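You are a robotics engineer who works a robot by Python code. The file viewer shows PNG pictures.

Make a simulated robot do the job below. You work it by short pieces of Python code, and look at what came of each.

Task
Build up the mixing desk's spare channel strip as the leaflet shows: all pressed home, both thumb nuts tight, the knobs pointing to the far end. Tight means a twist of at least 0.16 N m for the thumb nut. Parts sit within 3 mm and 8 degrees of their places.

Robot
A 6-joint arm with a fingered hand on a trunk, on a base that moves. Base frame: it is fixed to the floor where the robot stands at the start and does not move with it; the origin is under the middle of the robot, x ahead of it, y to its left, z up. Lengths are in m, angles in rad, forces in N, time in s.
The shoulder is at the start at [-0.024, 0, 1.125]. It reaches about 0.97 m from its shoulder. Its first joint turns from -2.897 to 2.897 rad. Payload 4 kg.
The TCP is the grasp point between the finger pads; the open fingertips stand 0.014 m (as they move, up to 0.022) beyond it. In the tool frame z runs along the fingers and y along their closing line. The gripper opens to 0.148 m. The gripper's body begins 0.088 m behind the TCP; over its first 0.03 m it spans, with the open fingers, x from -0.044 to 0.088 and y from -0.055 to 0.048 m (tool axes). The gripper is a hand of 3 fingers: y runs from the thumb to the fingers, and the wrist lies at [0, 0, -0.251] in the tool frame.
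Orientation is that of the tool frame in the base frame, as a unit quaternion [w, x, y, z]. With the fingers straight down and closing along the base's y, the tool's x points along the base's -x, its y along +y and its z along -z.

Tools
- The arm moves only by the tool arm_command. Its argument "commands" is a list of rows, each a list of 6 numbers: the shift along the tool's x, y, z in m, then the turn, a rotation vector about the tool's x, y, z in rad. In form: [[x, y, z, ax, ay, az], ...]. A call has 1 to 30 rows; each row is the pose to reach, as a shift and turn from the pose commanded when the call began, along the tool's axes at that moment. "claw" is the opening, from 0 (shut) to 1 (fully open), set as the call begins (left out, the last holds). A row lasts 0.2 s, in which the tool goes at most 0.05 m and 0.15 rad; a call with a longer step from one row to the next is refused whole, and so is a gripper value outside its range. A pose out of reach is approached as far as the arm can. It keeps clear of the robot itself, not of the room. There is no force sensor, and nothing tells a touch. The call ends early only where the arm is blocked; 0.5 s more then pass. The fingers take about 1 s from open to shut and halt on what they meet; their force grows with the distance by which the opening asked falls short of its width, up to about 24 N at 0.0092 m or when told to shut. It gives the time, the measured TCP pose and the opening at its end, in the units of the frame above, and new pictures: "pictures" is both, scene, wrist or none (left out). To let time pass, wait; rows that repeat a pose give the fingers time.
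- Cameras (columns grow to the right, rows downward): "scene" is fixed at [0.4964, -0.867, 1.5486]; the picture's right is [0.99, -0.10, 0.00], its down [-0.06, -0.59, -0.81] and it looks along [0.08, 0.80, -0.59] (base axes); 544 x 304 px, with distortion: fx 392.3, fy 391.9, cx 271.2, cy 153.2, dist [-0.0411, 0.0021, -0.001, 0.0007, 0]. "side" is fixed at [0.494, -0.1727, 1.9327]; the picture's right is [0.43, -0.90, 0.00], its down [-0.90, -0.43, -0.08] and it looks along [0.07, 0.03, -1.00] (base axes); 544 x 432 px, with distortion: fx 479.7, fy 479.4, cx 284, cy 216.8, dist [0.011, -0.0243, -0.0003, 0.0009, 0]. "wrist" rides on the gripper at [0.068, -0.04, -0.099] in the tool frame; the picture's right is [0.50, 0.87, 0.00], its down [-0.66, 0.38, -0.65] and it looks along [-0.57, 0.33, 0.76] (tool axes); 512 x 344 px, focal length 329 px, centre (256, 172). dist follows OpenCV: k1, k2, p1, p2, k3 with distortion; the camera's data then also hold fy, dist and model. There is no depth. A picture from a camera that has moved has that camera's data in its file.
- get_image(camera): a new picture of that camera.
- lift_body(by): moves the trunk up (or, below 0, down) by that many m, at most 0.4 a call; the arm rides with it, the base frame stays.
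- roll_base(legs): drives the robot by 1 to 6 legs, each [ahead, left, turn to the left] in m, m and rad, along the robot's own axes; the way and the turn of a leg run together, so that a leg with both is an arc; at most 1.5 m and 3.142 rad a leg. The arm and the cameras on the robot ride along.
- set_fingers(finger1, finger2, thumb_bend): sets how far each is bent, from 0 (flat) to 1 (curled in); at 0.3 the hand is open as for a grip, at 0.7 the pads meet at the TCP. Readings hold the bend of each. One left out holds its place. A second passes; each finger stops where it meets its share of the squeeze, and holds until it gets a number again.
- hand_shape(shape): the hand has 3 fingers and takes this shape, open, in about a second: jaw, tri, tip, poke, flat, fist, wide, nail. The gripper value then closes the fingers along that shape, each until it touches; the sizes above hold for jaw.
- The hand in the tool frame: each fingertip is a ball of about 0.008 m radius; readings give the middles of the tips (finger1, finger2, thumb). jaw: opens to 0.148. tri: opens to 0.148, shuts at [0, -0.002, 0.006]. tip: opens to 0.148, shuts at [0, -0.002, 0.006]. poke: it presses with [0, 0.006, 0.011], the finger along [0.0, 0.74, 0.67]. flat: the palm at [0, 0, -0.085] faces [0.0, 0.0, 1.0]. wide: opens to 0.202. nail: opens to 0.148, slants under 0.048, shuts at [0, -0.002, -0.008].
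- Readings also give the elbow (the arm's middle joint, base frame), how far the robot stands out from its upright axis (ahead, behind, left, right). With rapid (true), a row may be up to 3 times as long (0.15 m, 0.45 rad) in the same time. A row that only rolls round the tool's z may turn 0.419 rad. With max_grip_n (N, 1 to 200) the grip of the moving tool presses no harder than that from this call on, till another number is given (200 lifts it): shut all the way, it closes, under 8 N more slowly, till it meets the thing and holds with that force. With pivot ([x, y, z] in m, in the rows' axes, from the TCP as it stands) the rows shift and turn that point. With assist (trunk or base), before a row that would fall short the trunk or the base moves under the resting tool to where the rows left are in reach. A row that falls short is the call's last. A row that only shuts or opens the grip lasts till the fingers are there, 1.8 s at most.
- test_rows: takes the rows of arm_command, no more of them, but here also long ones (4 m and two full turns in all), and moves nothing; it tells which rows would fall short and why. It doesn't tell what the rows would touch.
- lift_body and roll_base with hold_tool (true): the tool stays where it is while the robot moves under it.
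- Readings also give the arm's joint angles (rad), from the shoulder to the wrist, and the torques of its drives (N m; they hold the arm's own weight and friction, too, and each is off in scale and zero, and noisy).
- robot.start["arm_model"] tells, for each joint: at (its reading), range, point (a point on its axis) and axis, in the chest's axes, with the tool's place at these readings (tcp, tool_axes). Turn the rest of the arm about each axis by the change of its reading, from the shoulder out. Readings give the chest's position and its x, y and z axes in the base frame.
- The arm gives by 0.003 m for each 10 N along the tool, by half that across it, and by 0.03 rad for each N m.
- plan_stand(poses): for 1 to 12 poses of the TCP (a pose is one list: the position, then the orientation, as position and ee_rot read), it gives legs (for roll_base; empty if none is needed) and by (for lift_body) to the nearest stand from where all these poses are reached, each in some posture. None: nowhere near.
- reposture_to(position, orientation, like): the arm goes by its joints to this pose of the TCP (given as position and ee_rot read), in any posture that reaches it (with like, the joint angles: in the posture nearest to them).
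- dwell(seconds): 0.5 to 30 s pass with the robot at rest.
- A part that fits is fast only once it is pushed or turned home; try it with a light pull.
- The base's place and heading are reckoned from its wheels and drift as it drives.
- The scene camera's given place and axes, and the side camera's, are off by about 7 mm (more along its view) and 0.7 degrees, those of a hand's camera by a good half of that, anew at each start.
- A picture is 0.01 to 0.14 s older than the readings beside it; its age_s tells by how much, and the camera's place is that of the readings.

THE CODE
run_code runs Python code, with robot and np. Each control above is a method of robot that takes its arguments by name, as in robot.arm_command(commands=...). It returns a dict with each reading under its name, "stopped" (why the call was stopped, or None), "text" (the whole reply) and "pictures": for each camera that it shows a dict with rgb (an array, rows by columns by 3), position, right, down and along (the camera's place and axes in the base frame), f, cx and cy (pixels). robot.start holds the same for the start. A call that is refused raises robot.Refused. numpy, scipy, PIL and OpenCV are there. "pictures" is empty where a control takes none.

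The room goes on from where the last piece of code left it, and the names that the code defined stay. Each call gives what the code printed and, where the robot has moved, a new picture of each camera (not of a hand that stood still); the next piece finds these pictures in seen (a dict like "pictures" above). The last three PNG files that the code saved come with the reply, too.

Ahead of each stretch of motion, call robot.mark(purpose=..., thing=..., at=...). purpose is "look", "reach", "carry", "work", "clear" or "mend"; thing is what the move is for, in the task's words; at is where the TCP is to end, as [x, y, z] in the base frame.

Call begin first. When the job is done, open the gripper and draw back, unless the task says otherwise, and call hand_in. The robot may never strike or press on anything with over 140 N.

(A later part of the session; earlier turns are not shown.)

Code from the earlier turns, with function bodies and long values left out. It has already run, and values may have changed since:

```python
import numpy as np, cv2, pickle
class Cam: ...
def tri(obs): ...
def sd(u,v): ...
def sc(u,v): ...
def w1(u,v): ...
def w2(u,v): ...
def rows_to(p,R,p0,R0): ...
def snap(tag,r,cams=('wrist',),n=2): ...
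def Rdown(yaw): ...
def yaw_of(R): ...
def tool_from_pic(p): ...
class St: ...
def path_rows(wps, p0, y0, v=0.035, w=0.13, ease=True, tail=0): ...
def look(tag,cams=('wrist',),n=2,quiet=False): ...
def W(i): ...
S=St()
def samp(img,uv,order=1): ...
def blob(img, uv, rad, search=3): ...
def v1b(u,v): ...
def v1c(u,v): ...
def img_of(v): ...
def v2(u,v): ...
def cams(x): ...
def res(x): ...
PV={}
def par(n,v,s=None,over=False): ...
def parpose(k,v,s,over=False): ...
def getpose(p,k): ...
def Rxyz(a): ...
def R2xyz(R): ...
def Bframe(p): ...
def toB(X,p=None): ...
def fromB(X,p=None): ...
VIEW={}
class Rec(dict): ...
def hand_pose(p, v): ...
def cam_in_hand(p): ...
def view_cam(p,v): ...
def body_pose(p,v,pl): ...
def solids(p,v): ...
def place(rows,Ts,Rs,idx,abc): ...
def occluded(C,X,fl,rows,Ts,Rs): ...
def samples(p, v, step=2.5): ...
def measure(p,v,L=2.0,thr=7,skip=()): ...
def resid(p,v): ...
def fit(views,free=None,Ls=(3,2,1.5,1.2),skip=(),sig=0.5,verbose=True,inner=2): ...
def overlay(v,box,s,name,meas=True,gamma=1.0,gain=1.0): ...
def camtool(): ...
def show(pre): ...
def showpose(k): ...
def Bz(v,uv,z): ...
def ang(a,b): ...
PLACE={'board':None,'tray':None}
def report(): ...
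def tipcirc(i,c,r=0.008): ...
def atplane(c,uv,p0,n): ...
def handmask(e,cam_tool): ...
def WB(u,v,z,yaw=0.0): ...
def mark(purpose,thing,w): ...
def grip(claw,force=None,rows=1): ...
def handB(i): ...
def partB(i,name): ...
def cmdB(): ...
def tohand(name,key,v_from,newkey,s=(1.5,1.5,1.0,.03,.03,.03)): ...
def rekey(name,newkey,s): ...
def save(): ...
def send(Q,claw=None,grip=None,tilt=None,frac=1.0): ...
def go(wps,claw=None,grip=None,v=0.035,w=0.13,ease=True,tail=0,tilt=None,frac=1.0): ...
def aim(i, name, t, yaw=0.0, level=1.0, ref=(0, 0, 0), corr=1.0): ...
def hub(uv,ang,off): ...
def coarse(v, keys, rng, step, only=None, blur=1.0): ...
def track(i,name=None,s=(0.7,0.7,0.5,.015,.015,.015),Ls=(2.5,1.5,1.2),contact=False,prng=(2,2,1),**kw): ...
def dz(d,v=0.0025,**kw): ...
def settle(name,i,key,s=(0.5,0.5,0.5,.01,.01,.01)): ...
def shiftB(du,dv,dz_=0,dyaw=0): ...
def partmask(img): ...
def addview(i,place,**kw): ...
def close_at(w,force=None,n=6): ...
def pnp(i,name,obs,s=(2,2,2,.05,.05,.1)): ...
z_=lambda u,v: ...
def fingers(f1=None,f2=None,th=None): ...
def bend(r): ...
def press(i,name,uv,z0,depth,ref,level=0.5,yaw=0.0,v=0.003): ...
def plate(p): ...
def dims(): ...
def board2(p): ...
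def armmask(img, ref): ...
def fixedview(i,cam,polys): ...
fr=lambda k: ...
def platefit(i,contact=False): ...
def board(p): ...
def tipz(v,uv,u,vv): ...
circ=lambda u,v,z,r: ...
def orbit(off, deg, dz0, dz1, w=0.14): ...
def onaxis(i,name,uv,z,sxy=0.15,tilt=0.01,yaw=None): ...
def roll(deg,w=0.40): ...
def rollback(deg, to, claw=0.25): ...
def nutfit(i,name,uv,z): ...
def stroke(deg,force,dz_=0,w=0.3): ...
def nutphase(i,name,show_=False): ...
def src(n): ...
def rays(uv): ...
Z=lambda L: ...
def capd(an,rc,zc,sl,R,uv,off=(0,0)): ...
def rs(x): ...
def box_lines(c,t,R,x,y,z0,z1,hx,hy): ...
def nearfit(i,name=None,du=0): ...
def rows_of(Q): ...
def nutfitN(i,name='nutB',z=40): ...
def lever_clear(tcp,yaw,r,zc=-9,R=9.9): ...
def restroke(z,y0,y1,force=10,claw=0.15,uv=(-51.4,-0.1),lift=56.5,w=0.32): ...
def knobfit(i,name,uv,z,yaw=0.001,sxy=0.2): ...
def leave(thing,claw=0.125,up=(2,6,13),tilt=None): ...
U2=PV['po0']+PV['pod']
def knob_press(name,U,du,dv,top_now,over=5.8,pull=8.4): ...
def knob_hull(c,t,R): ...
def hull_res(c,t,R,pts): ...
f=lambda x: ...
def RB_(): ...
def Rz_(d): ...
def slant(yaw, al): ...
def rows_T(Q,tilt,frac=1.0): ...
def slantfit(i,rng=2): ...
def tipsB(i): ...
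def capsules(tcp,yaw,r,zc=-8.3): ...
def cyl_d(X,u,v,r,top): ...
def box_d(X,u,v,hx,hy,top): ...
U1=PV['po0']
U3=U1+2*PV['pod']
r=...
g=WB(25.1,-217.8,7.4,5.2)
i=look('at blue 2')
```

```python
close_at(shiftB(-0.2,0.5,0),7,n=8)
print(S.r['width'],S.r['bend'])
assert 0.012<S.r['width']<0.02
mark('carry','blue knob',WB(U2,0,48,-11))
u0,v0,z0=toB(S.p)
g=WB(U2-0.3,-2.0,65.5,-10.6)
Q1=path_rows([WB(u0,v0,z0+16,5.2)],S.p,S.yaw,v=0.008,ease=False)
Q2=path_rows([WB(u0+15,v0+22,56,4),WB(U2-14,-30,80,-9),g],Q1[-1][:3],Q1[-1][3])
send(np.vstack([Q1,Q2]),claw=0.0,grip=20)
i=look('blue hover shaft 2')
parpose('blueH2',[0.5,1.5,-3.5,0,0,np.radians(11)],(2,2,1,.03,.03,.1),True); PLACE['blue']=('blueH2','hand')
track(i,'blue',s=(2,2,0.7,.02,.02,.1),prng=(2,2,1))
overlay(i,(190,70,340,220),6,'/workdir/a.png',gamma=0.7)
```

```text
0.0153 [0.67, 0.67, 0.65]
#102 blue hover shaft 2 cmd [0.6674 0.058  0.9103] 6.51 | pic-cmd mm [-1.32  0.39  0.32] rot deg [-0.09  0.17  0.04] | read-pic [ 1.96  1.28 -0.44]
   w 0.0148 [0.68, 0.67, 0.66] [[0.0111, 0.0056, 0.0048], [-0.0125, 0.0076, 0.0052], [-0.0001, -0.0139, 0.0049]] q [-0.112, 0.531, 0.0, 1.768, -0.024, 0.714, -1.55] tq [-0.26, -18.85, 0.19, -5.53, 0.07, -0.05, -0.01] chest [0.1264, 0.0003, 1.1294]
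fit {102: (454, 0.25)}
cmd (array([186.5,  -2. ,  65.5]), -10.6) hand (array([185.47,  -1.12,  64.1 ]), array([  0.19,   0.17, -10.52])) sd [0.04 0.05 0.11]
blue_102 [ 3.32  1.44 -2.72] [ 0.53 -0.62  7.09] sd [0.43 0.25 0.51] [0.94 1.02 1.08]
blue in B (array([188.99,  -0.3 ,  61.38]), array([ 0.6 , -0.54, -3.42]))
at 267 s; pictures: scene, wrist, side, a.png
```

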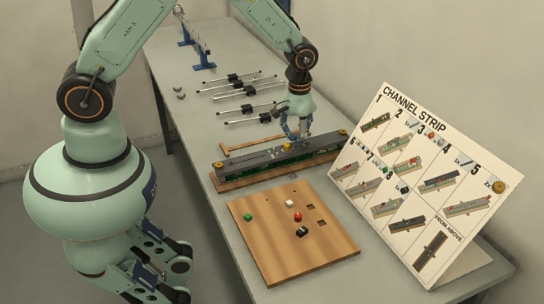

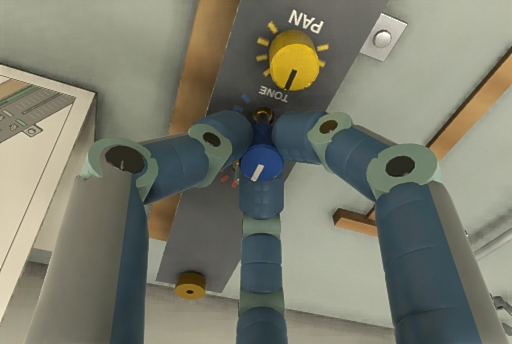

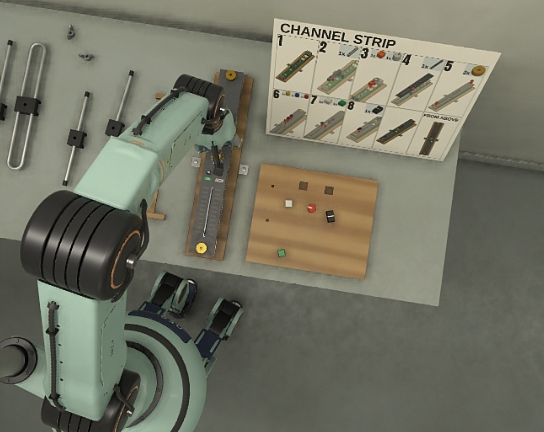

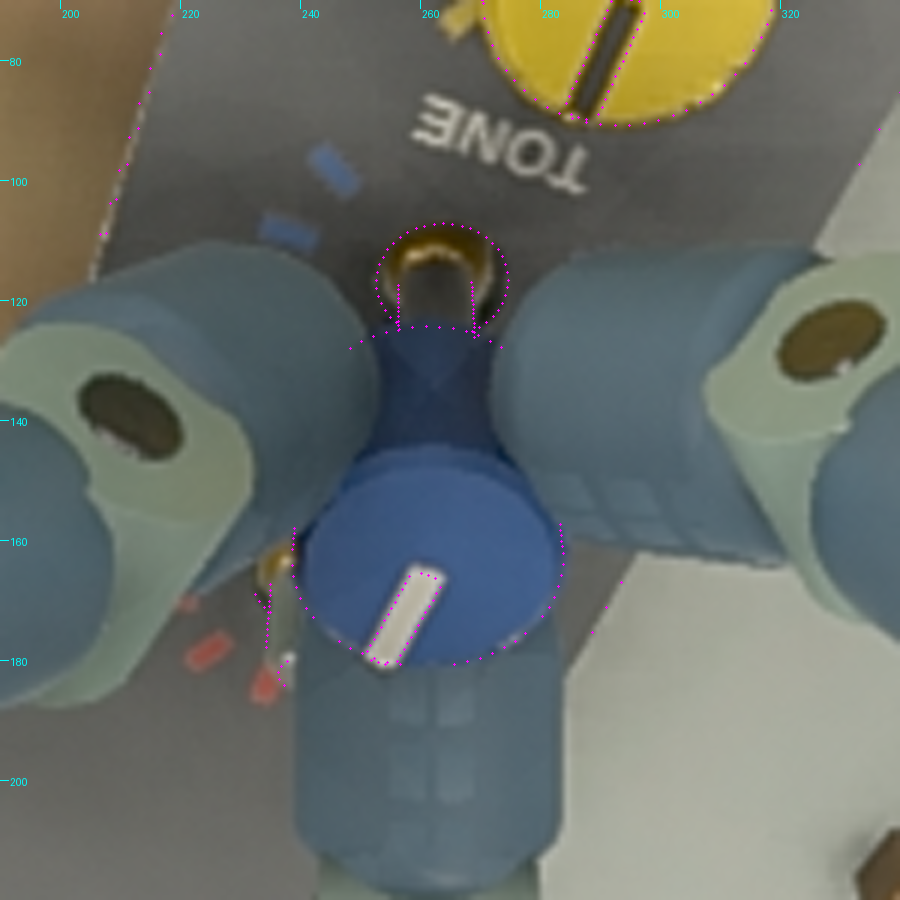

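```python
g,T=aim(102,'blue',(U2+0.3,0,57.0),yaw=-1.3,level=0.3)
print(toB(g[:3]),np.degrees(g[3]-PV['B.t']))
mid=list(g); mid[2]+=0.002
go([mid,g],v=0.003,w=0.05,ease=False,tilt=T,frac=0.6)
i=look('blue low 2')
track(i,'blue',s=(.3,.3,.3,.01,.01,.02),prng=(.25,.25,.5))
rr=[np.hypot(*p[:2])*1e3 for p in S.r['fingertips']]; h,a=handB(i)
C=capsules((h[0],h[1],47),a[2],rr); print(np.round(rr,1),[round(cyl_d(X,U1,0,9.2,45.1),1) for X in C],[round(cyl_d(X,U3,0,2.6,38.7),1) for X in C])
```

```text
[184.6472  -1.8203  61.1336] -8.474578929964819
#103 blue low 2 cmd [0.6655 0.0577 0.906 ] 8.64 | pic-cmd mm [-0.47  1.65 -0.33] rot deg [ 0.16  0.12 -0.02] | read-pic [ 0.24  0.1  -0.33]
   w 0.0148 [0.68, 0.67, 0.66] [[0.0111, 0.0056, 0.0048], [-0.0125, 0.0076, 0.0052], [-0.0001, -0.0139, 0.0049]] q [-0.112, 0.536, 0.0, 1.773, -0.024, 0.703, -1.587] tq [0.01, -18.72, 0.24, -5.01, 0.0, -0.01, -0.03] chest [0.1264, 0.0004, 1.1294]
fit {103: (423, 0.23)}
cmd (array([184.65,  -1.82,  61.13]), -8.47) hand (array([184.38,  -0.98,  59.92]), array([ 0.27,  0.24, -8.52])) sd [0.04 0.04 0.1 ]
blue_103 [ 3.29  1.4  -2.64] [ 0.62 -0.7   7.11] sd [0.18 0.11 0.22] [0.53 0.54 0.77]
blue in B (array([187.83,  -0.08,  57.27]), array([ 0.77, -0.54, -1.41]))
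[12.4 14.6 13.9] [np.float64(-0.2), np.float64(28.8), np.float64(14.7)] [np.float64(36.3), np.float64(4.4), np.float64(29.9)]
at 268 s; pictures: scene, wrist, side
```

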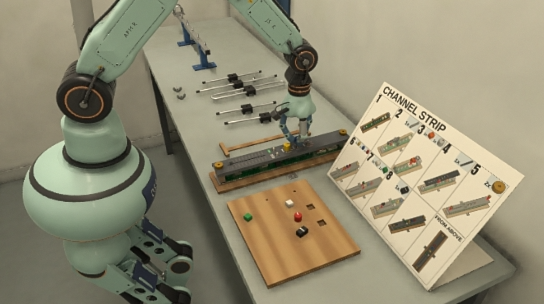

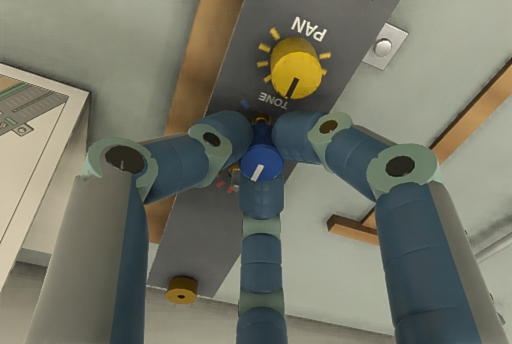

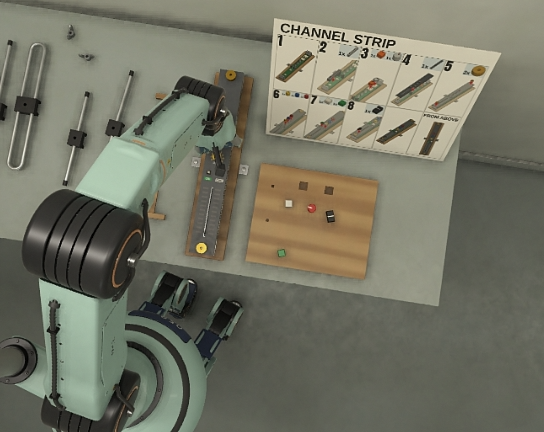

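```python
def knob_press(name,U,du,dv,top_now,over=6.8,pull=9.0,dyaw=0):
    D=top_now-45.1+over
    mark('work',name+' knob',shiftB(du,dv,-D))
    go([shiftB(du,dv,-0.8,dyaw),shiftB(du,dv,-9,dyaw)],v=0.0025,ease=False)
    err=(np.array(S.r['position'])-S.p)[2]*1e3; print('z err',round(err,1))
    if err>3.5: return look('jam')
    go([shiftB(0.3,0.4,-(D-9))],v=0.0022,ease=False)
    i=look(name+' pressed'); knobfit(i,name,(U,0),45.1)
    if abs(getpose(PV,PLACE[name][0])[2]-45.1)>0.9: return i
    dz(pull,v=0.003)
    i=look(name+' pulled'); knobfit(i,name,(U,0),45.3)
    return i
i=knob_press('blue',U2,-0.7,0.15,57.2,dyaw=-0.8)
overlay(i,(190,40,340,200),6,'/workdir/a.png',gamma=0.7)
```

```text
z err -0.3
#104 blue pressed cmd [0.665  0.0581 0.8871] 7.84 | pic-cmd mm [-0.16  0.85  3.48] rot deg [ 0.12 -0.01  0.01] | read-pic [-0.03 -0.81 -1.34]
   w 0.0156 [0.68, 0.67, 0.66] [[0.0098, 0.007, 0.0053], [-0.0127, 0.0074, 0.0048], [0.0004, -0.0126, 0.0057]] q [-0.112, 0.562, 0.0, 1.78, -0.024, 0.668, -1.573] tq [-0.12, -14.35, -0.03, -1.97, 0.02, 0.49, 0.03] chest [0.126, 0.0003, 1.1295]
fit {104: (397, 0.21)}
(array([184.25,  -1.27,  42.23]), -9.27) (array([183.41,  -0.92,  45.37]), array([ 0.31,  0.04, -9.29]))
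blue_ax104 [186.76   0.03  45.07] [ 0.15 -0.12 -4.55] sd [0.18 0.1  0.25] [0.54 0.54 1.08]
#105 blue pulled cmd [0.665  0.0581 0.8961] 7.84 | pic-cmd mm [-1.45 -0.17  0.61] rot deg [ 0.19  0.11 -0.12] | read-pic [ 1.65  1.41 -1.17]
   w 0.0156 [0.68, 0.66, 0.66] [[0.0098, 0.007, 0.0053], [-0.0124, 0.0079, 0.0057], [-0.0003, -0.0139, 0.0045]] q [-0.112, 0.552, 0.0, 1.778, -0.024, 0.682, -1.573] tq [-0.41, -18.66, 0.17, -5.44, -0.05, 0.1, 0.05] chest [0.1261, 0.0003, 1.1294]
fit {105: (425, 0.25)}
(array([184.25,  -1.27,  51.23]), -9.27) (array([183.31,  -1.04,  50.8 ]), array([ 0.29,  0.16, -9.25]))
blue_ax105 [186.65   0.35  49.69] [-0.01  0.23 -1.44] sd [0.18 0.1  0.28] [0.55 0.54 1.13]
at 272 s; pictures: scene, wrist, side, a.png
```

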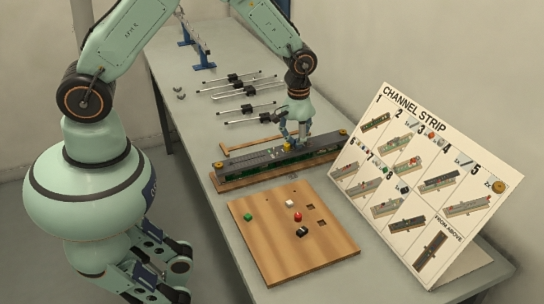

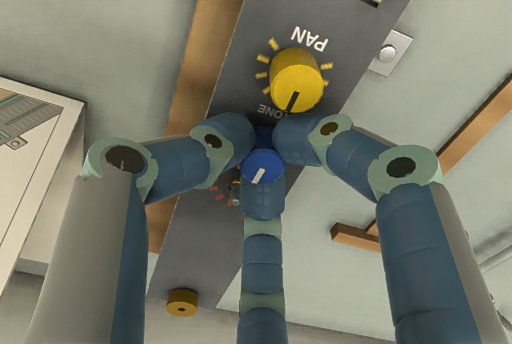

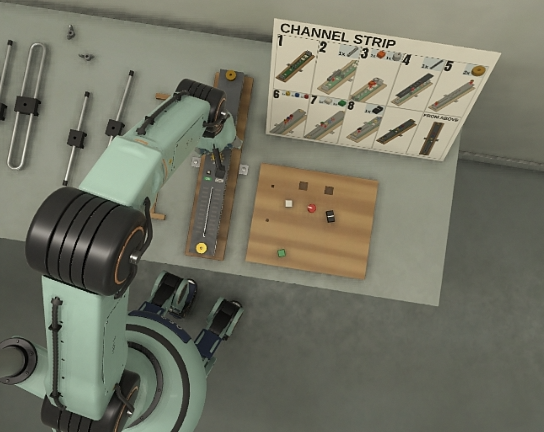

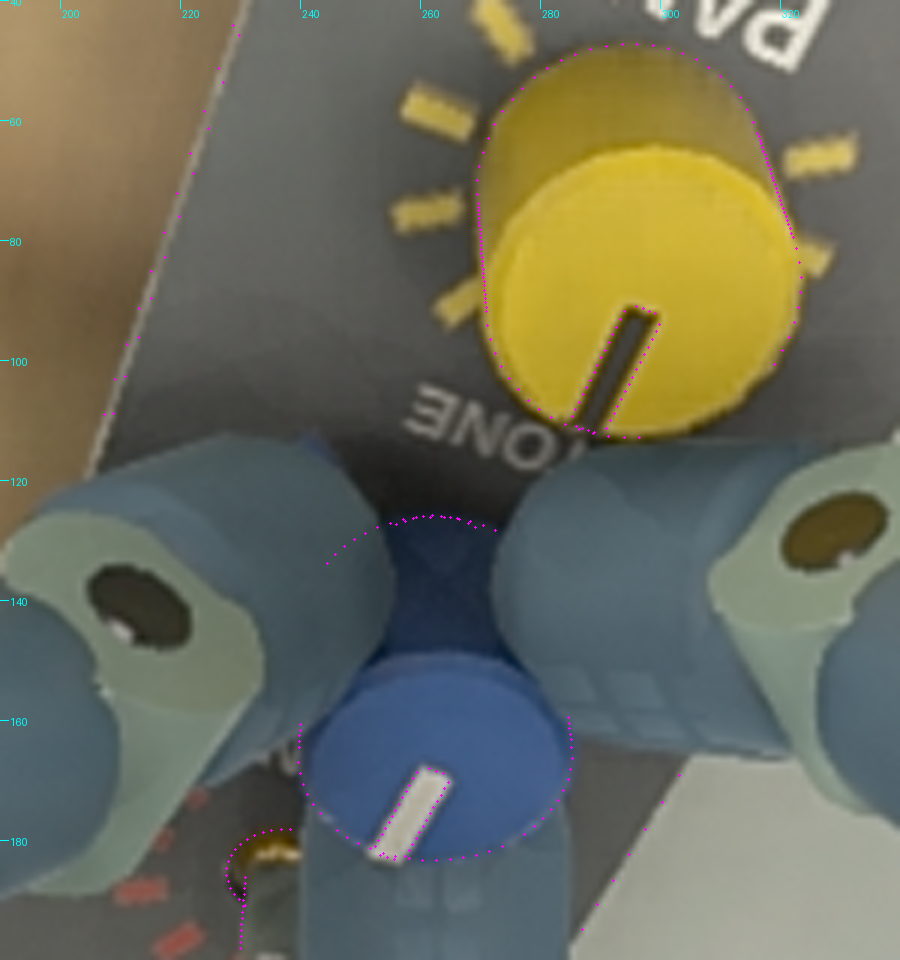

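```python
e=handB(105)[0]-cmdB()[0]
g=WB(U2-e[0],0-e[1]+0.2,51.8,-18)
mark('mend','blue knob',g)
g1=list(g); g1[3]=S.yaw
send(np.array([g1,g1,WB(U2-e[0],0.2-e[1],51.8,-13.5),g]),claw=0.185)
i=look('blue rests')
def knobfit2(i,name,uv,z,yaw=0.001,sxy=0.2):
    addview(i,PLACE,cmdw=0,sp=1.2); k=onaxis(i,name,uv,z,sxy,0.01,yaw=yaw)
    coarse(i,['V%d.%d'%(i,j) for j in range(3)],(2,2,3),(.3,.3,.4),only=('board','plate')); coarse(i,[k+'.2'],(5,),(.2,),only=name)
    coarse(i,[k+'.5'],(.3,),(.02,),only=name+'/ptr')
    fit([i],free=lambda n:n.startswith(('V%d.'%i,k)),Ls=(2,1.5,1.2)); print(cmdB(),handB(i)); showpose(k)
knobfit2(i,'blue',(U2,0),46)
overlay(i,(190,40,340,200),6,'/workdir/a.png',gamma=0.7)
```

```text
#106 blue rests cmd [0.668  0.0603 0.8966] -0.89 | pic-cmd mm [ 0.14 -0.03  1.36] rot deg [ 0.13  0.13 -0.1 ] | read-pic [ 0.49  1.06 -0.68]
   w 0.0275 [0.63, 0.63, 0.62] [[0.018, 0.0109, 0.0056], [-0.0178, 0.0109, 0.0066], [0.0005, -0.0202, 0.005]] q [-0.115, 0.555, 0.0, 1.766, -0.026, 0.693, -1.415] tq [0.21, -18.69, 0.16, -5.39, 0.05, 0.11, 0.04] chest [0.1263, 0.0004, 1.1294]
fit {106: (483, 0.24)}
(array([187.74,  -0.03,  51.8 ]), -18.0) (array([186.44,   0.82,  51.7 ]), array([  0.27,   0.18, -17.84]))
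blue_ax106 [186.66   0.12  46.35] [-0.03  0.15 -2.4 ] sd [0.18 0.08 0.25] [0.41 0.52 0.97]
at 273 s; pictures: scene, wrist, side, a.png
```

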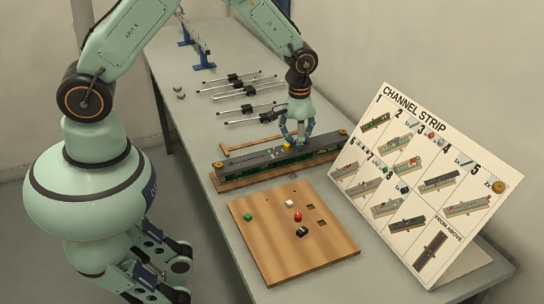

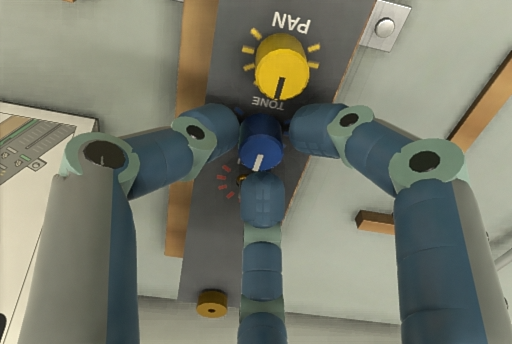

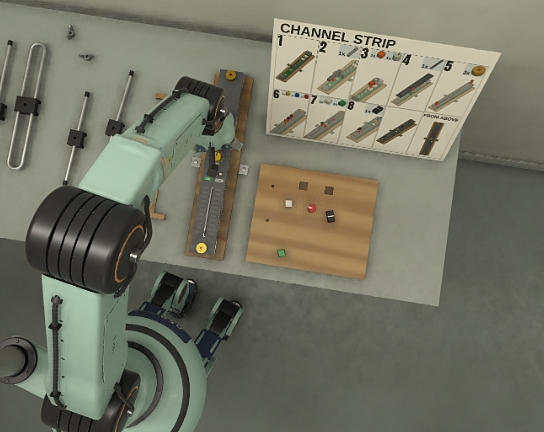

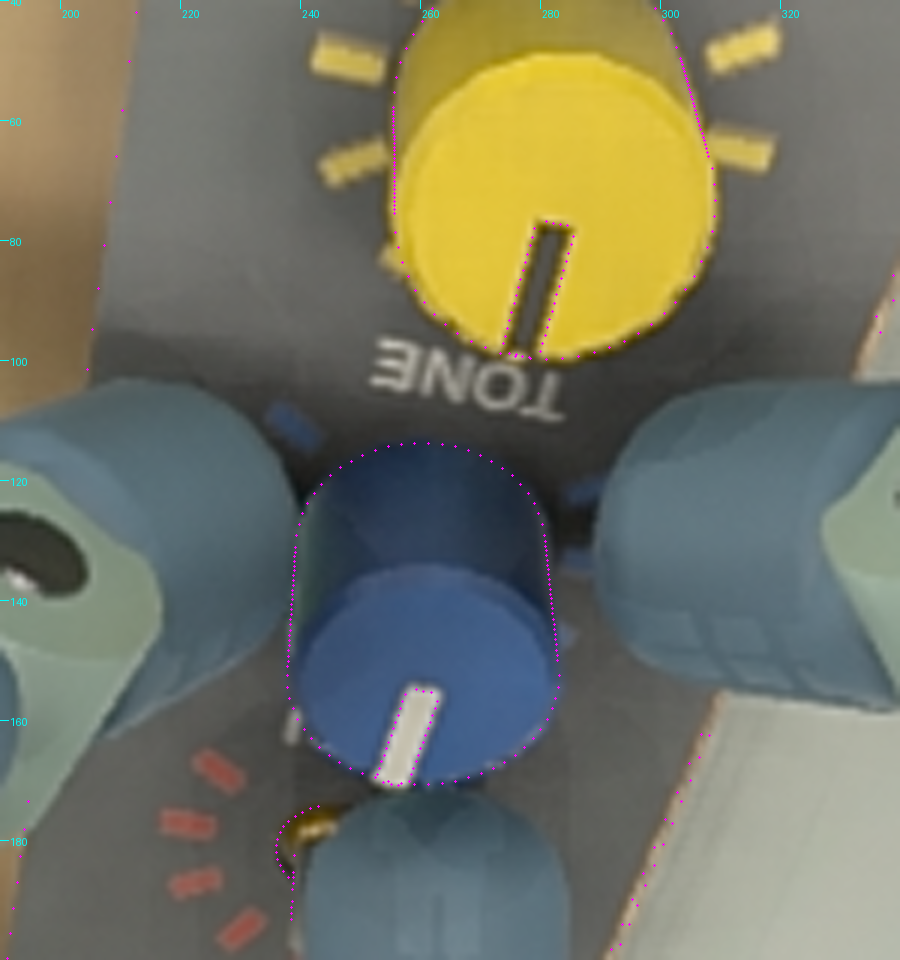

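```python
close_at(shiftB(0.2,-0.7,-0.3),7,n=6)
print(S.r['width'],S.r['bend'])
go([shiftB(0,0,11.5,2.4)],v=0.003,ease=False,claw=0.0,grip=24)
i=look('blue clear')
tohand('blue',PLACE['blue'],106,'blueH3')
track(i,'blue',s=(1.5,1.5,0.7,.02,.02,.08),prng=(2,2,1))
overlay(i,(190,70,340,220),6,'/workdir/a.png',gamma=0.7)
```

```text
0.0148 [0.66, 0.67, 0.66]
#107 blue clear cmd [0.6684 0.0597 0.9078] 1.51 | pic-cmd mm [-0.14  1.34  0.26] rot deg [0.06 0.09 0.17] | read-pic [1.08 0.7  0.12]
   w 0.0149 [0.67, 0.69, 0.66] [[0.0128, 0.0072, 0.0054], [-0.0105, 0.0052, 0.0048], [-0.0001, -0.0137, 0.005]] q [-0.115, 0.538, 0.0, 1.761, -0.026, 0.716, -1.461] tq [-0.42, -18.78, 0.22, -5.39, 0.02, 0.08, -0.01] chest [0.1262, 0.0003, 1.1294]
fit {107: (416, 0.22)}
cmd (array([187.94,  -0.73,  63.  ]), -15.6) hand (array([187.35,   0.18,  62.26]), array([  0.17,   0.18, -15.58])) sd [0.04 0.04 0.12]
blue_107 [ 0.12  0.75 -4.78] [-0.52  0.19 17.94] sd [0.38 0.24 0.51] [0.86 0.85 1.1 ]
blue in B (array([187.66,   0.88,  57.48]), array([-0.28,  0.5 ,  2.36]))
at 276 s; pictures: scene, wrist, side, a.png
```

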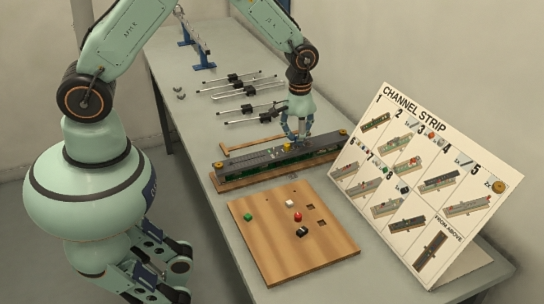

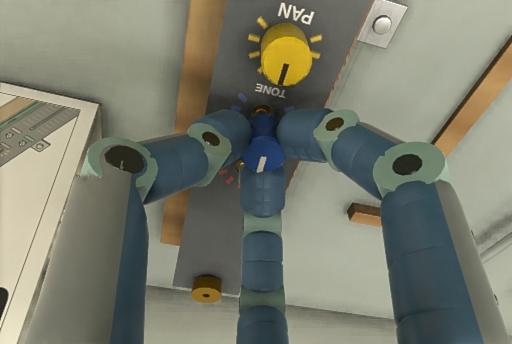

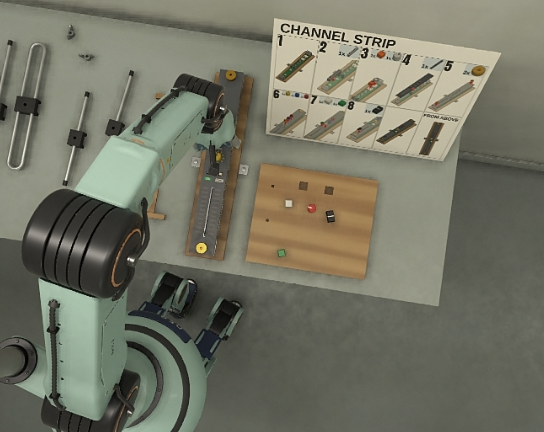

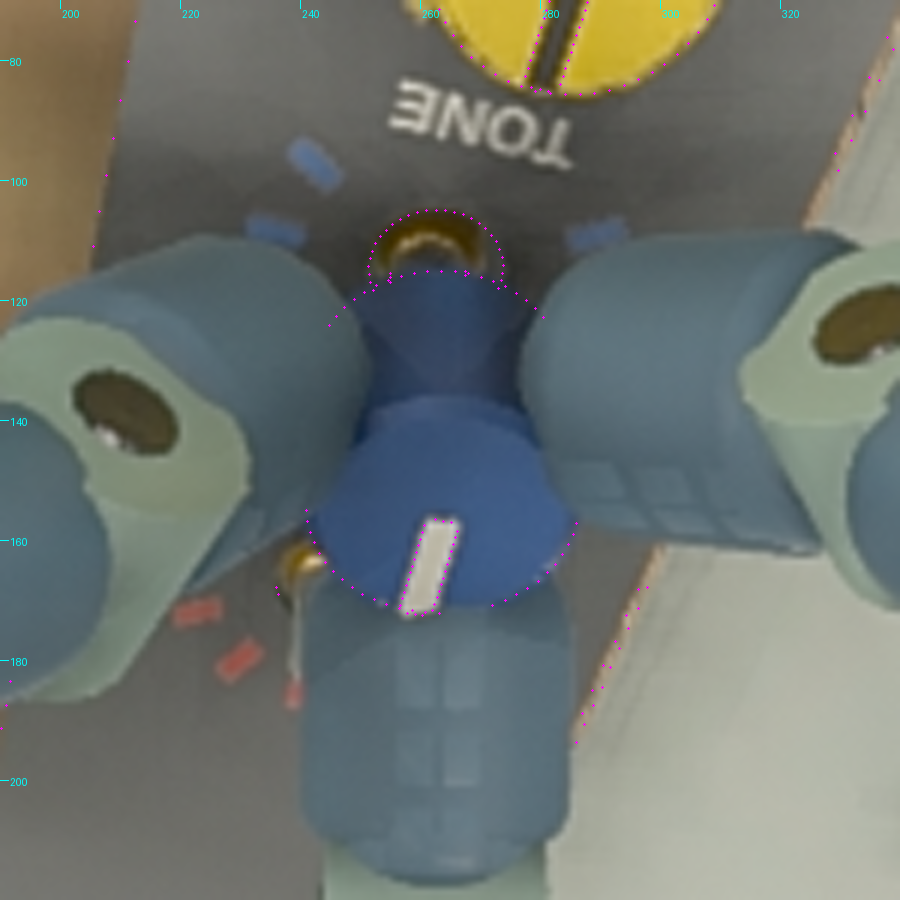

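```python
def knob_press(name,U,du,dv,top_now,over=6.3,dyaw=0,ez=0.7,pull=2.7):
    D=top_now-45.1+over
    mark('work',name+' knob',shiftB(du,dv,-D))
    go([shiftB(du,dv,-0.8,dyaw),shiftB(du,dv,-9,dyaw)],v=0.0025,w=0.05,ease=False)
    err=(np.array(S.r['position'])-S.p)[2]*1e3; print('z err',round(err,1))
    if err>3.5: return look('jam')
    go([shiftB(0.2,0.2,-(D-9))],v=0.0022,ease=False)
    i=look(name+' pressed'); knobfit(i,name,(U,0),45.1)
    if abs(getpose(PV,PLACE[name][0])[2]-45.1)>0.6: return i
    dz(handB(i)[0][2]+pull+ez-cmdB()[0][2],v=0.003)
    i=look(name+' pulled'); knobfit(i,name,(U,0),45.3)
    return i
i=knob_press('blue',U2,-0.7,-0.8,57.4,dyaw=-2.2)
overlay(i,(190,40,340,200),6,'/workdir/a.png',gamma=0.7)
```

```text
z err -0.1
#108 blue pressed cmd [0.6681 0.0589 0.8892] -0.69 | pic-cmd mm [-1.02  0.79  3.26] rot deg [0.1  0.03 0.07] | read-pic [ 2.16 -0.33 -0.39]
   w 0.0151 [0.67, 0.69, 0.66] [[0.013, 0.0072, 0.005], [-0.01, 0.0074, 0.0046], [-0.0001, -0.0137, 0.005]] q [-0.113, 0.565, 0.0, 1.766, -0.028, 0.679, -1.422] tq [-0.36, -15.71, 0.04, -2.95, -0.04, 0.71, 0.05] chest [0.1262, 0.0003, 1.1295]
fit {108: (448, 0.26)}
(array([187.44,  -1.33,  44.4 ]), -17.8) (array([186.98,  -0.45,  46.7 ]), array([  0.08,   0.07, -17.68]))
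blue_ax108 [186.76   0.    44.84] [ 0.05 -0.09  3.12] sd [0.19 0.09 0.27] [0.54 0.55 0.98]
#109 blue pulled cmd [0.6681 0.0589 0.8949] -0.69 | pic-cmd mm [ 0.35  1.19 -1.93] rot deg [0.06 0.17 0.21] | read-pic [-0.02 -0.43  0.  ]
   w 0.0154 [0.67, 0.69, 0.66] [[0.013, 0.0072, 0.005], [-0.01, 0.0074, 0.0046], [-0.0001, -0.0137, 0.005]] q [-0.113, 0.562, 0.0, 1.768, -0.026, 0.682, -1.424] tq [1.21, -21.56, -0.19, -4.57, -0.23, 1.07, 0.03] chest [0.1278, 0.0003, 1.1295]
fit {109: (434, 0.26)}
(array([187.44,  -1.33,  50.1 ]), -17.8) (array([186.98,  -0.3 ,  47.38]), array([  0.14,   0.16, -17.64]))
blue_ax109 [186.75   0.05  44.73] [ 0.04 -0.07  2.93] sd [0.19 0.09 0.28] [0.54 0.55 1.04]
at 279 s; pictures: scene, wrist, side, a.png
```

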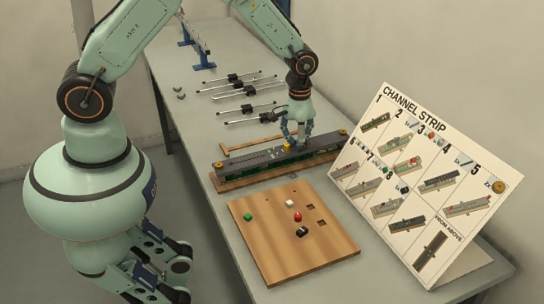

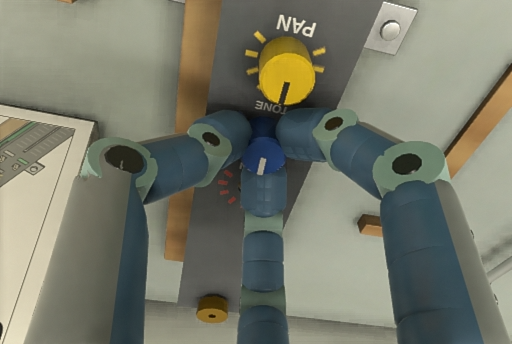

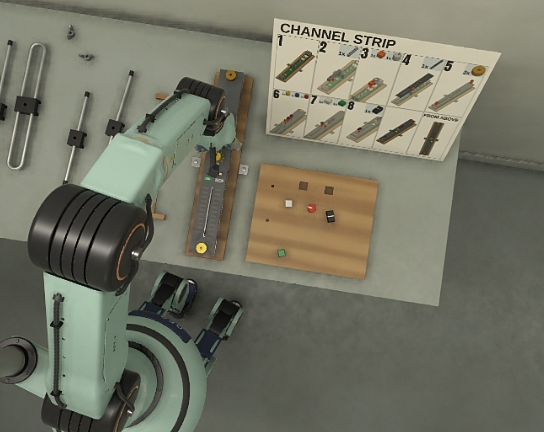

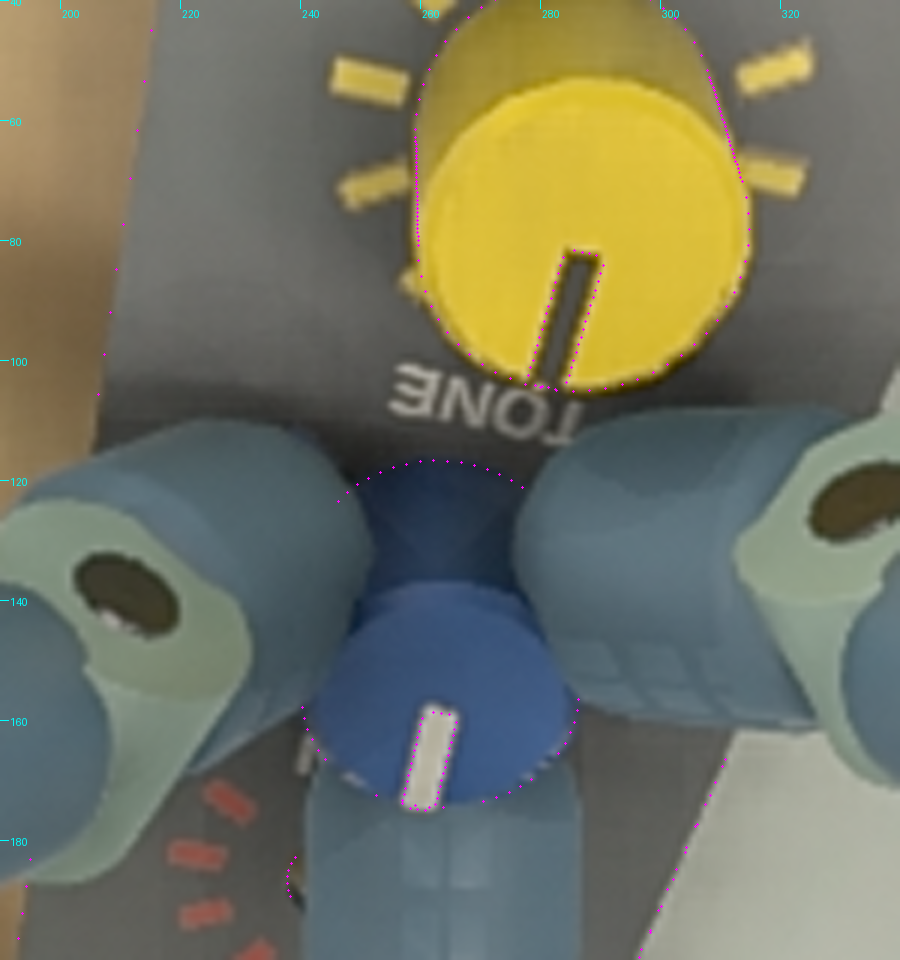

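```python
mark('clear','blue knob',shiftB(0,0,14))
send(np.array([shiftB(0,0,0.5,2),shiftB(0,0,1.5,5),shiftB(0,0,4,6),shiftB(0,0,9,7),shiftB(0,0,15,8)]),claw=0.18)
i=look('blue left 2')
knobfit2(i,'blue',(U2,0),45)
overlay(i,(190,20,340,190),6,'/workdir/a.png',gamma=0.7)
```

```text
#110 blue left 2 cmd [0.6681 0.0589 0.9099] 7.31 | pic-cmd mm [0.31 1.82 0.11] rot deg [ 0.19  0.14 -0.17] | read-pic [-0.57 -1.26 -0.13]
   w 0.0259 [0.63, 0.63, 0.63] [[0.0181, 0.0092, 0.0063], [-0.0179, 0.0094, 0.0061], [0.0003, -0.0205, 0.0061]] q [-0.115, 0.532, 0.0, 1.765, -0.026, 0.716, -1.559] tq [-0.51, -19.02, 0.06, -5.46, -0.02, 0.08, 0.05] chest [0.1269, -0.0005, 1.1299]
fit {110: (494, 0.23)}
(array([187.44,  -1.33,  65.1 ]), -9.8) (array([186.35,  -0.24,  64.15]), array([ 0.24,  0.04, -9.87]))
blue_ax110 [186.79  -0.04  45.24] [-0.17 -0.07  3.34] sd [0.17 0.1  0.29] [0.39 0.54 1.04]
at 281 s; pictures: scene, wrist, side, a.png
```

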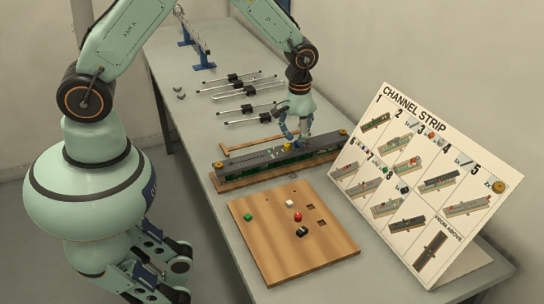

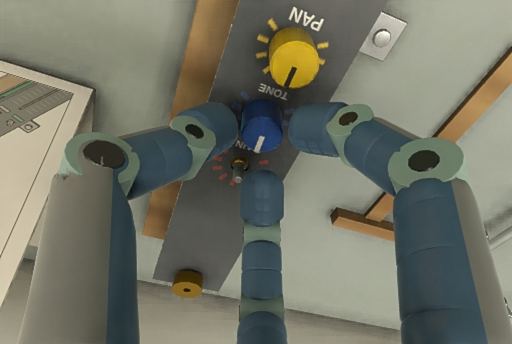

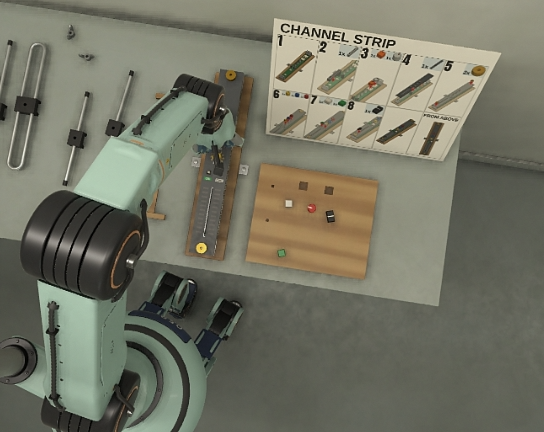

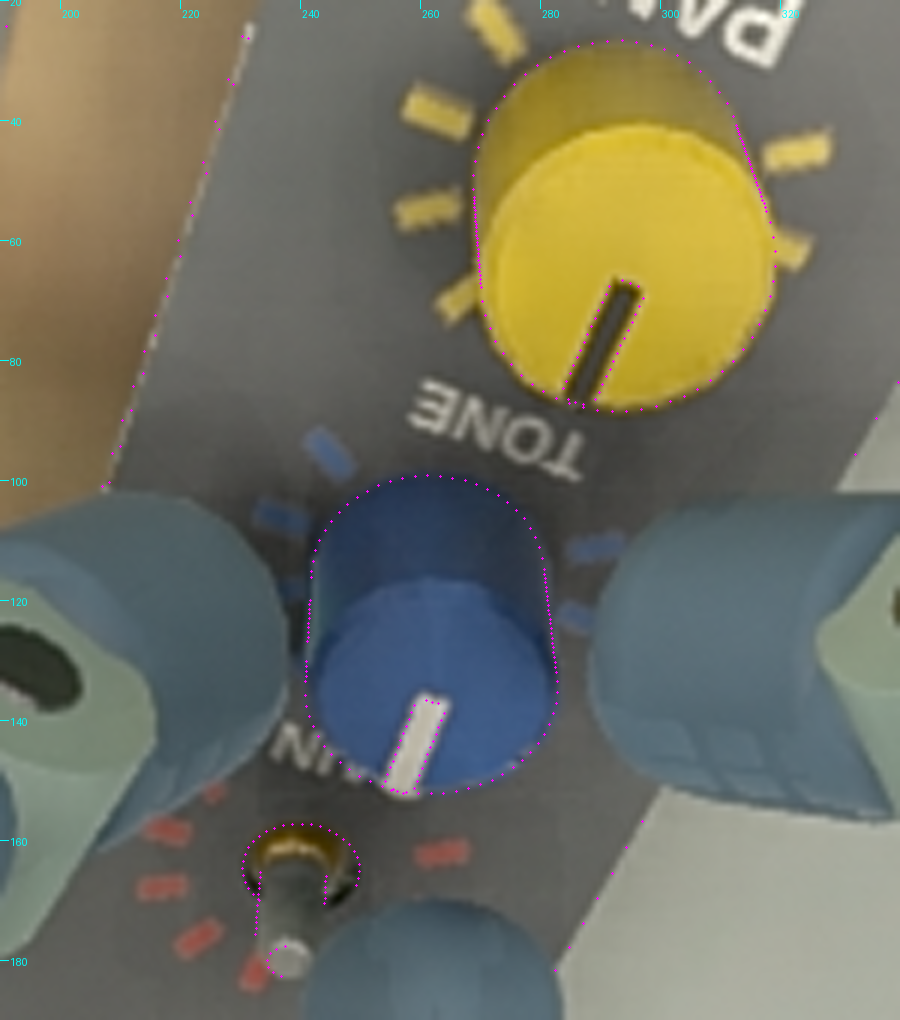

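```python
ru,rv=getpose(PV,PLACE['red'][0])[:2]
g=WB(ru,rv-1.0,8.0,-64)
mark('reach','red knob',g)
go([WB(182,-12,82,-14),WB(ru+4,rv+8,50,-62),WB(ru,rv-1,26,-64)],claw=0.21,tilt=np.eye(3),frac=0.5)
go([g],v=0.008)
i=look('at red')
track(i,'red',s=(.5,.5,0.2,.002,.002,.05))
overlay(i,(130,40,400,310),4,'/workdir/a.png')
```

```text
#111 at red cmd [ 0.6288 -0.1895  0.8528] -46.89 | pic-cmd mm [-0.35  1.62  0.55] rot deg [0.17 0.12 0.11] | read-pic [ 0.27 -1.62  0.13]
   w 0.0299 [0.62, 0.62, 0.62] [[0.0207, 0.0111, 0.0059], [-0.0198, 0.0109, 0.0061], [0.0005, -0.0231, 0.006]] q [0.386, 0.637, 0.0, 1.794, 0.089, 0.592, -1.208] tq [0.99, -19.45, 0.17, -4.39, 0.03, -0.02, 0.01] chest [0.127, -0.0005, 1.1299]
fit {111: (281, 0.16)}
cmd (array([  76.8 , -227.21,    8.  ]), -64.0) hand (array([  76.07, -225.34,    7.88]), array([  0.09,  -0.04, -63.82])) sd [0.07 0.06 0.11]
red_111 [  76.68 -226.5     2.88] [ 0.02 -0.02 84.65] sd [0.12 0.09 0.17] [0.11 0.11 0.97]
red in B (array([  76.68, -226.5 ,    2.88]), array([ 0.02, -0.02, 84.65]))
at 284 s; pictures: scene, wrist, side, a.png
```

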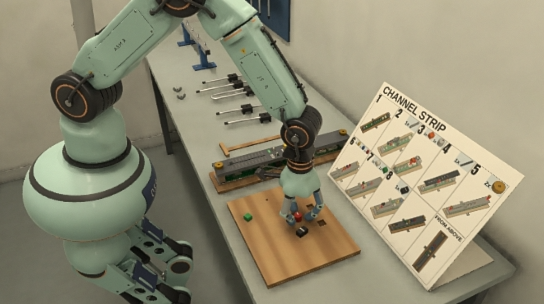

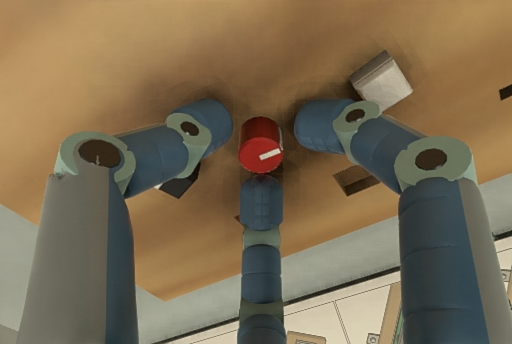

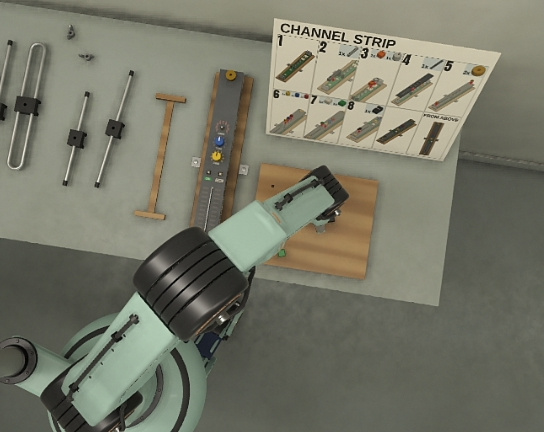

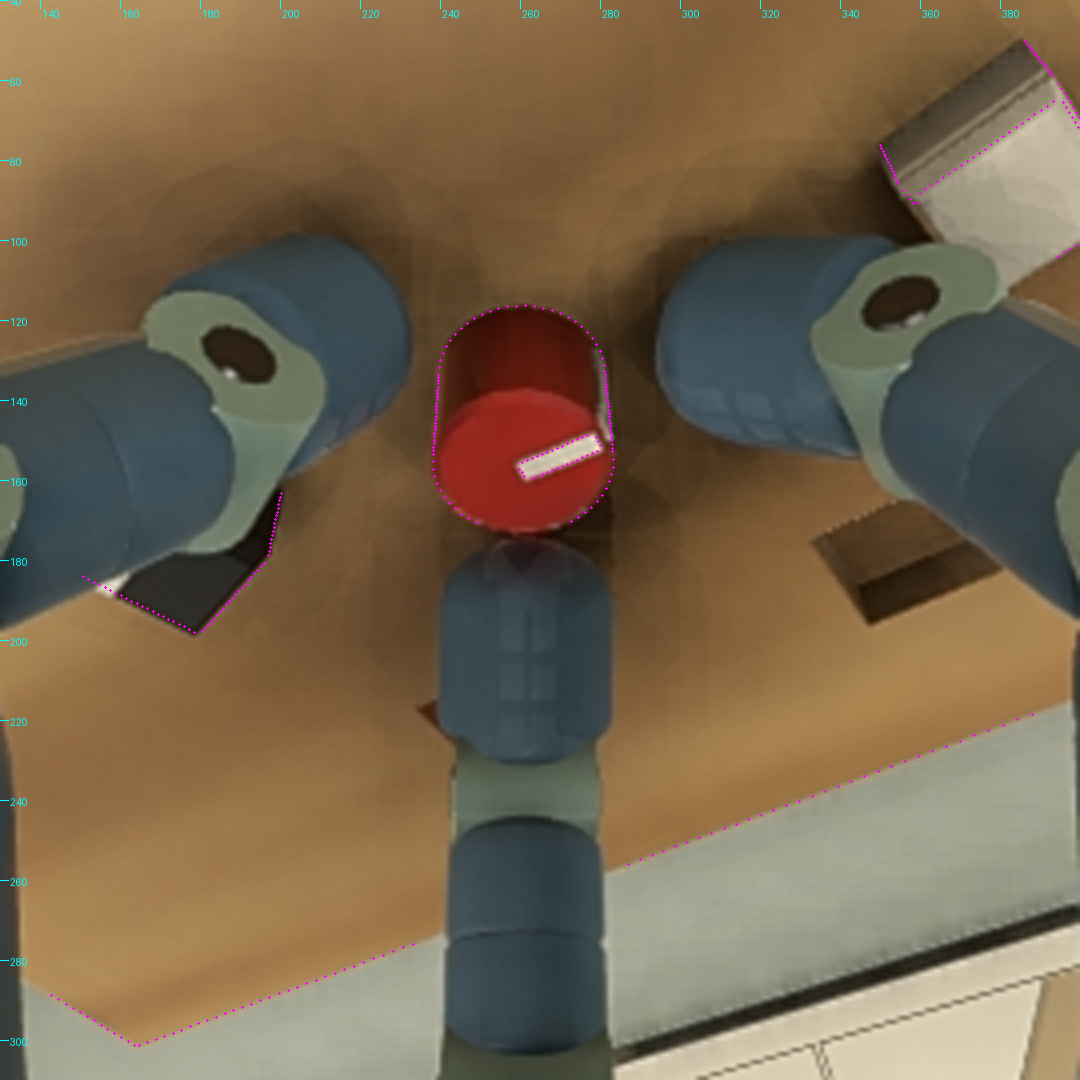

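```python
close_at(shiftB(0.6,-1.0,0),7,n=8)
print(S.r['width'],S.r['bend'])
assert 0.012<S.r['width']<0.02
mark('carry','red knob',WB(U3,0,49,-148.5))
u0,v0,z0=toB(S.p)
g=WB(U3,-1.0,66.5,-148.5)
Q1=path_rows([WB(u0,v0,z0+16,-64)],S.p,S.yaw,v=0.008,ease=False)
Q2=path_rows([WB(u0+12,v0+22,56,-74),WB(U3-12,-30,82,-142),g],Q1[-1][:3],Q1[-1][3],w=0.14)
send(np.vstack([Q1,Q2]),claw=0.0,grip=24)
i=look('red hover shaft')
parpose('redH',[0.5,1.2,-3.8,0,0,np.radians(148.5)],(2,2,1,.03,.03,.1),True); PLACE['red']=('redH','hand')
track(i,'red',s=(2,2,0.7,.02,.02,.1),prng=(2.5,2.5,1))
overlay(i,(190,70,340,220),6,'/workdir/a.png',gamma=0.7)
```

```text
0.0142 [0.66, 0.66, 0.67]
#112 red hover shaft cmd [0.6998 0.0691 0.9113] -131.39 | pic-cmd mm [-0.9   1.64  0.14] rot deg [-0.08 -0.15  0.07] | read-pic [2.3  1.8  0.93]
   w 0.0151 [0.67, 0.67, 0.67] [[0.0136, 0.0084, 0.0048], [-0.0128, 0.0085, 0.0042], [0.0002, -0.011, 0.0059]] q [-0.127, 0.595, 0.0, 1.632, -0.028, 0.78, 0.874] tq [0.25, -20.63, 0.23, -5.32, 0.08, -0.12, 0.01] chest [0.1269, -0.0004, 1.1299]
fit {112: (518, 0.2)}
cmd (array([220.74,  -1.  ,  66.5 ]), -148.5) hand (array([222.38,   2.31,  65.84]), array([  -0.22,   -0.1 , -148.41])) sd [0.1  0.05 0.09]
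red_112 [ 1.41  4.23 -3.82] [ -1.65   0.37 145.88] sd [0.33 0.24 0.45] [0.87 0.78 1.64]
red in B (array([223.4 ,  -2.04,  62.04]), array([ 1.39,  0.44, -2.53]))
at 289 s; pictures: scene, wrist, side, a.png
```

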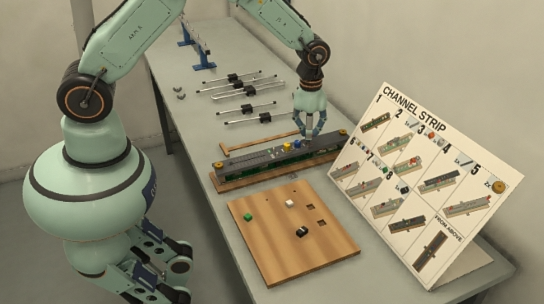

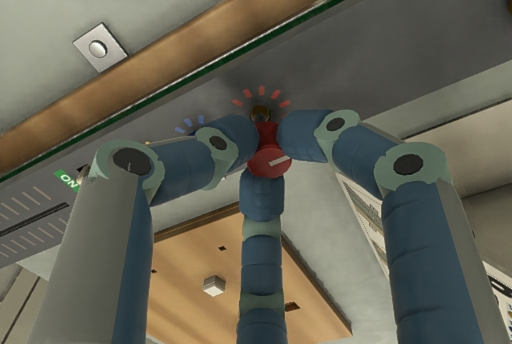

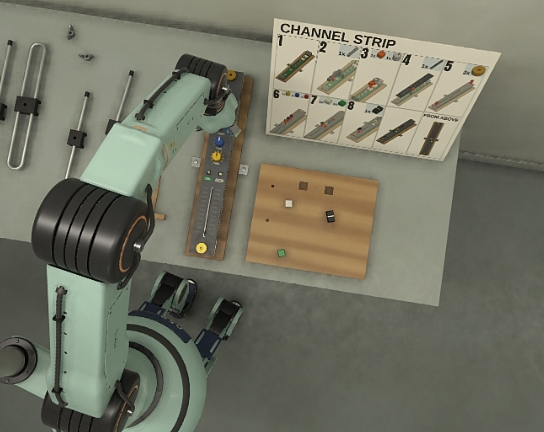

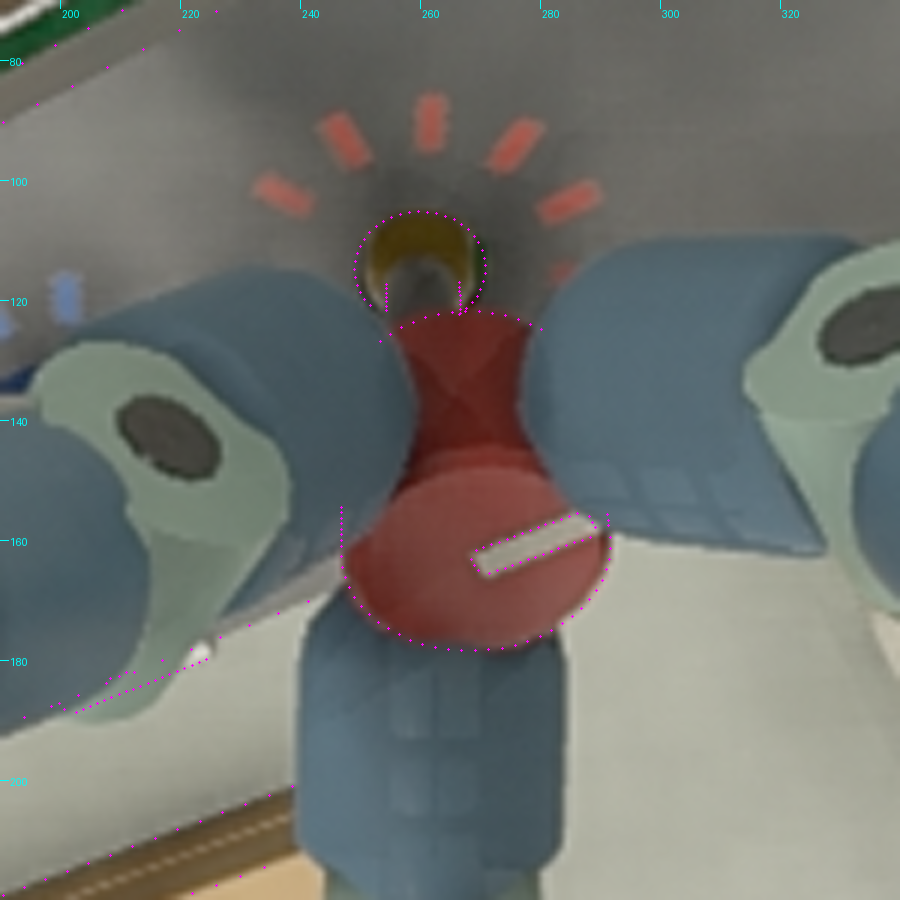

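```python
g,T=aim(112,'red',(U3,0,40.6),yaw=-0.3,level=0.7,ref=(0,0,-16.85))
print(toB(g[:3]),np.degrees(g[3]-PV['B.t']))
mid=list(g); mid[2]+=0.002
go([mid,g],v=0.003,w=0.05,ease=False,tilt=T,frac=0.6)
i=look('red low')
track(i,'red',s=(.3,.3,.3,.01,.01,.02),prng=(.25,.25,.5))
t,R=body_pose(PV,i,PLACE['red']); print('bottom',t-16.85*R[:,2])
overlay(i,(215,90,310,195),8,'/workdir/a.png',gamma=0.7)
```

```text
[217.933    0.9407  61.8288] -146.27462260575376
#113 red low cmd [0.6965 0.0701 0.9067] -129.16 | pic-cmd mm [-0.43  0.34  0.06] rot deg [ 0.05  0.01 -0.11] | read-pic [ 0.69  0.88 -0.61]
   w 0.0151 [0.67, 0.67, 0.67] [[0.0136, 0.0084, 0.0048], [-0.0128, 0.0085, 0.0042], [0.0002, -0.011, 0.0059]] q [-0.134, 0.592, 0.0, 1.655, -0.049, 0.754, 0.859] tq [0.03, -19.94, 0.12, -5.95, 0.1, 0.0, -0.01] chest [0.1271, -0.0005, 1.1299]
fit {113: (502, 0.18)}
cmd (array([217.93,   0.94,  61.83]), -146.27) hand (array([218.79,   3.86,  61.48]), array([  -1.01,   -0.36, -146.27])) sd [0.11 0.06 0.09]
red_113 [ 1.35  4.3  -3.81] [ -2.     0.38 146.1 ] sd [0.16 0.12 0.22] [0.51 0.46 0.89]
red in B (array([220.08,  -0.54,  57.76]), array([ 0.87,  0.44, -0.18]))
bottom [219.9528  -0.2806  40.91  ]
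at 290 s; pictures: scene, wrist, side, a.png
```

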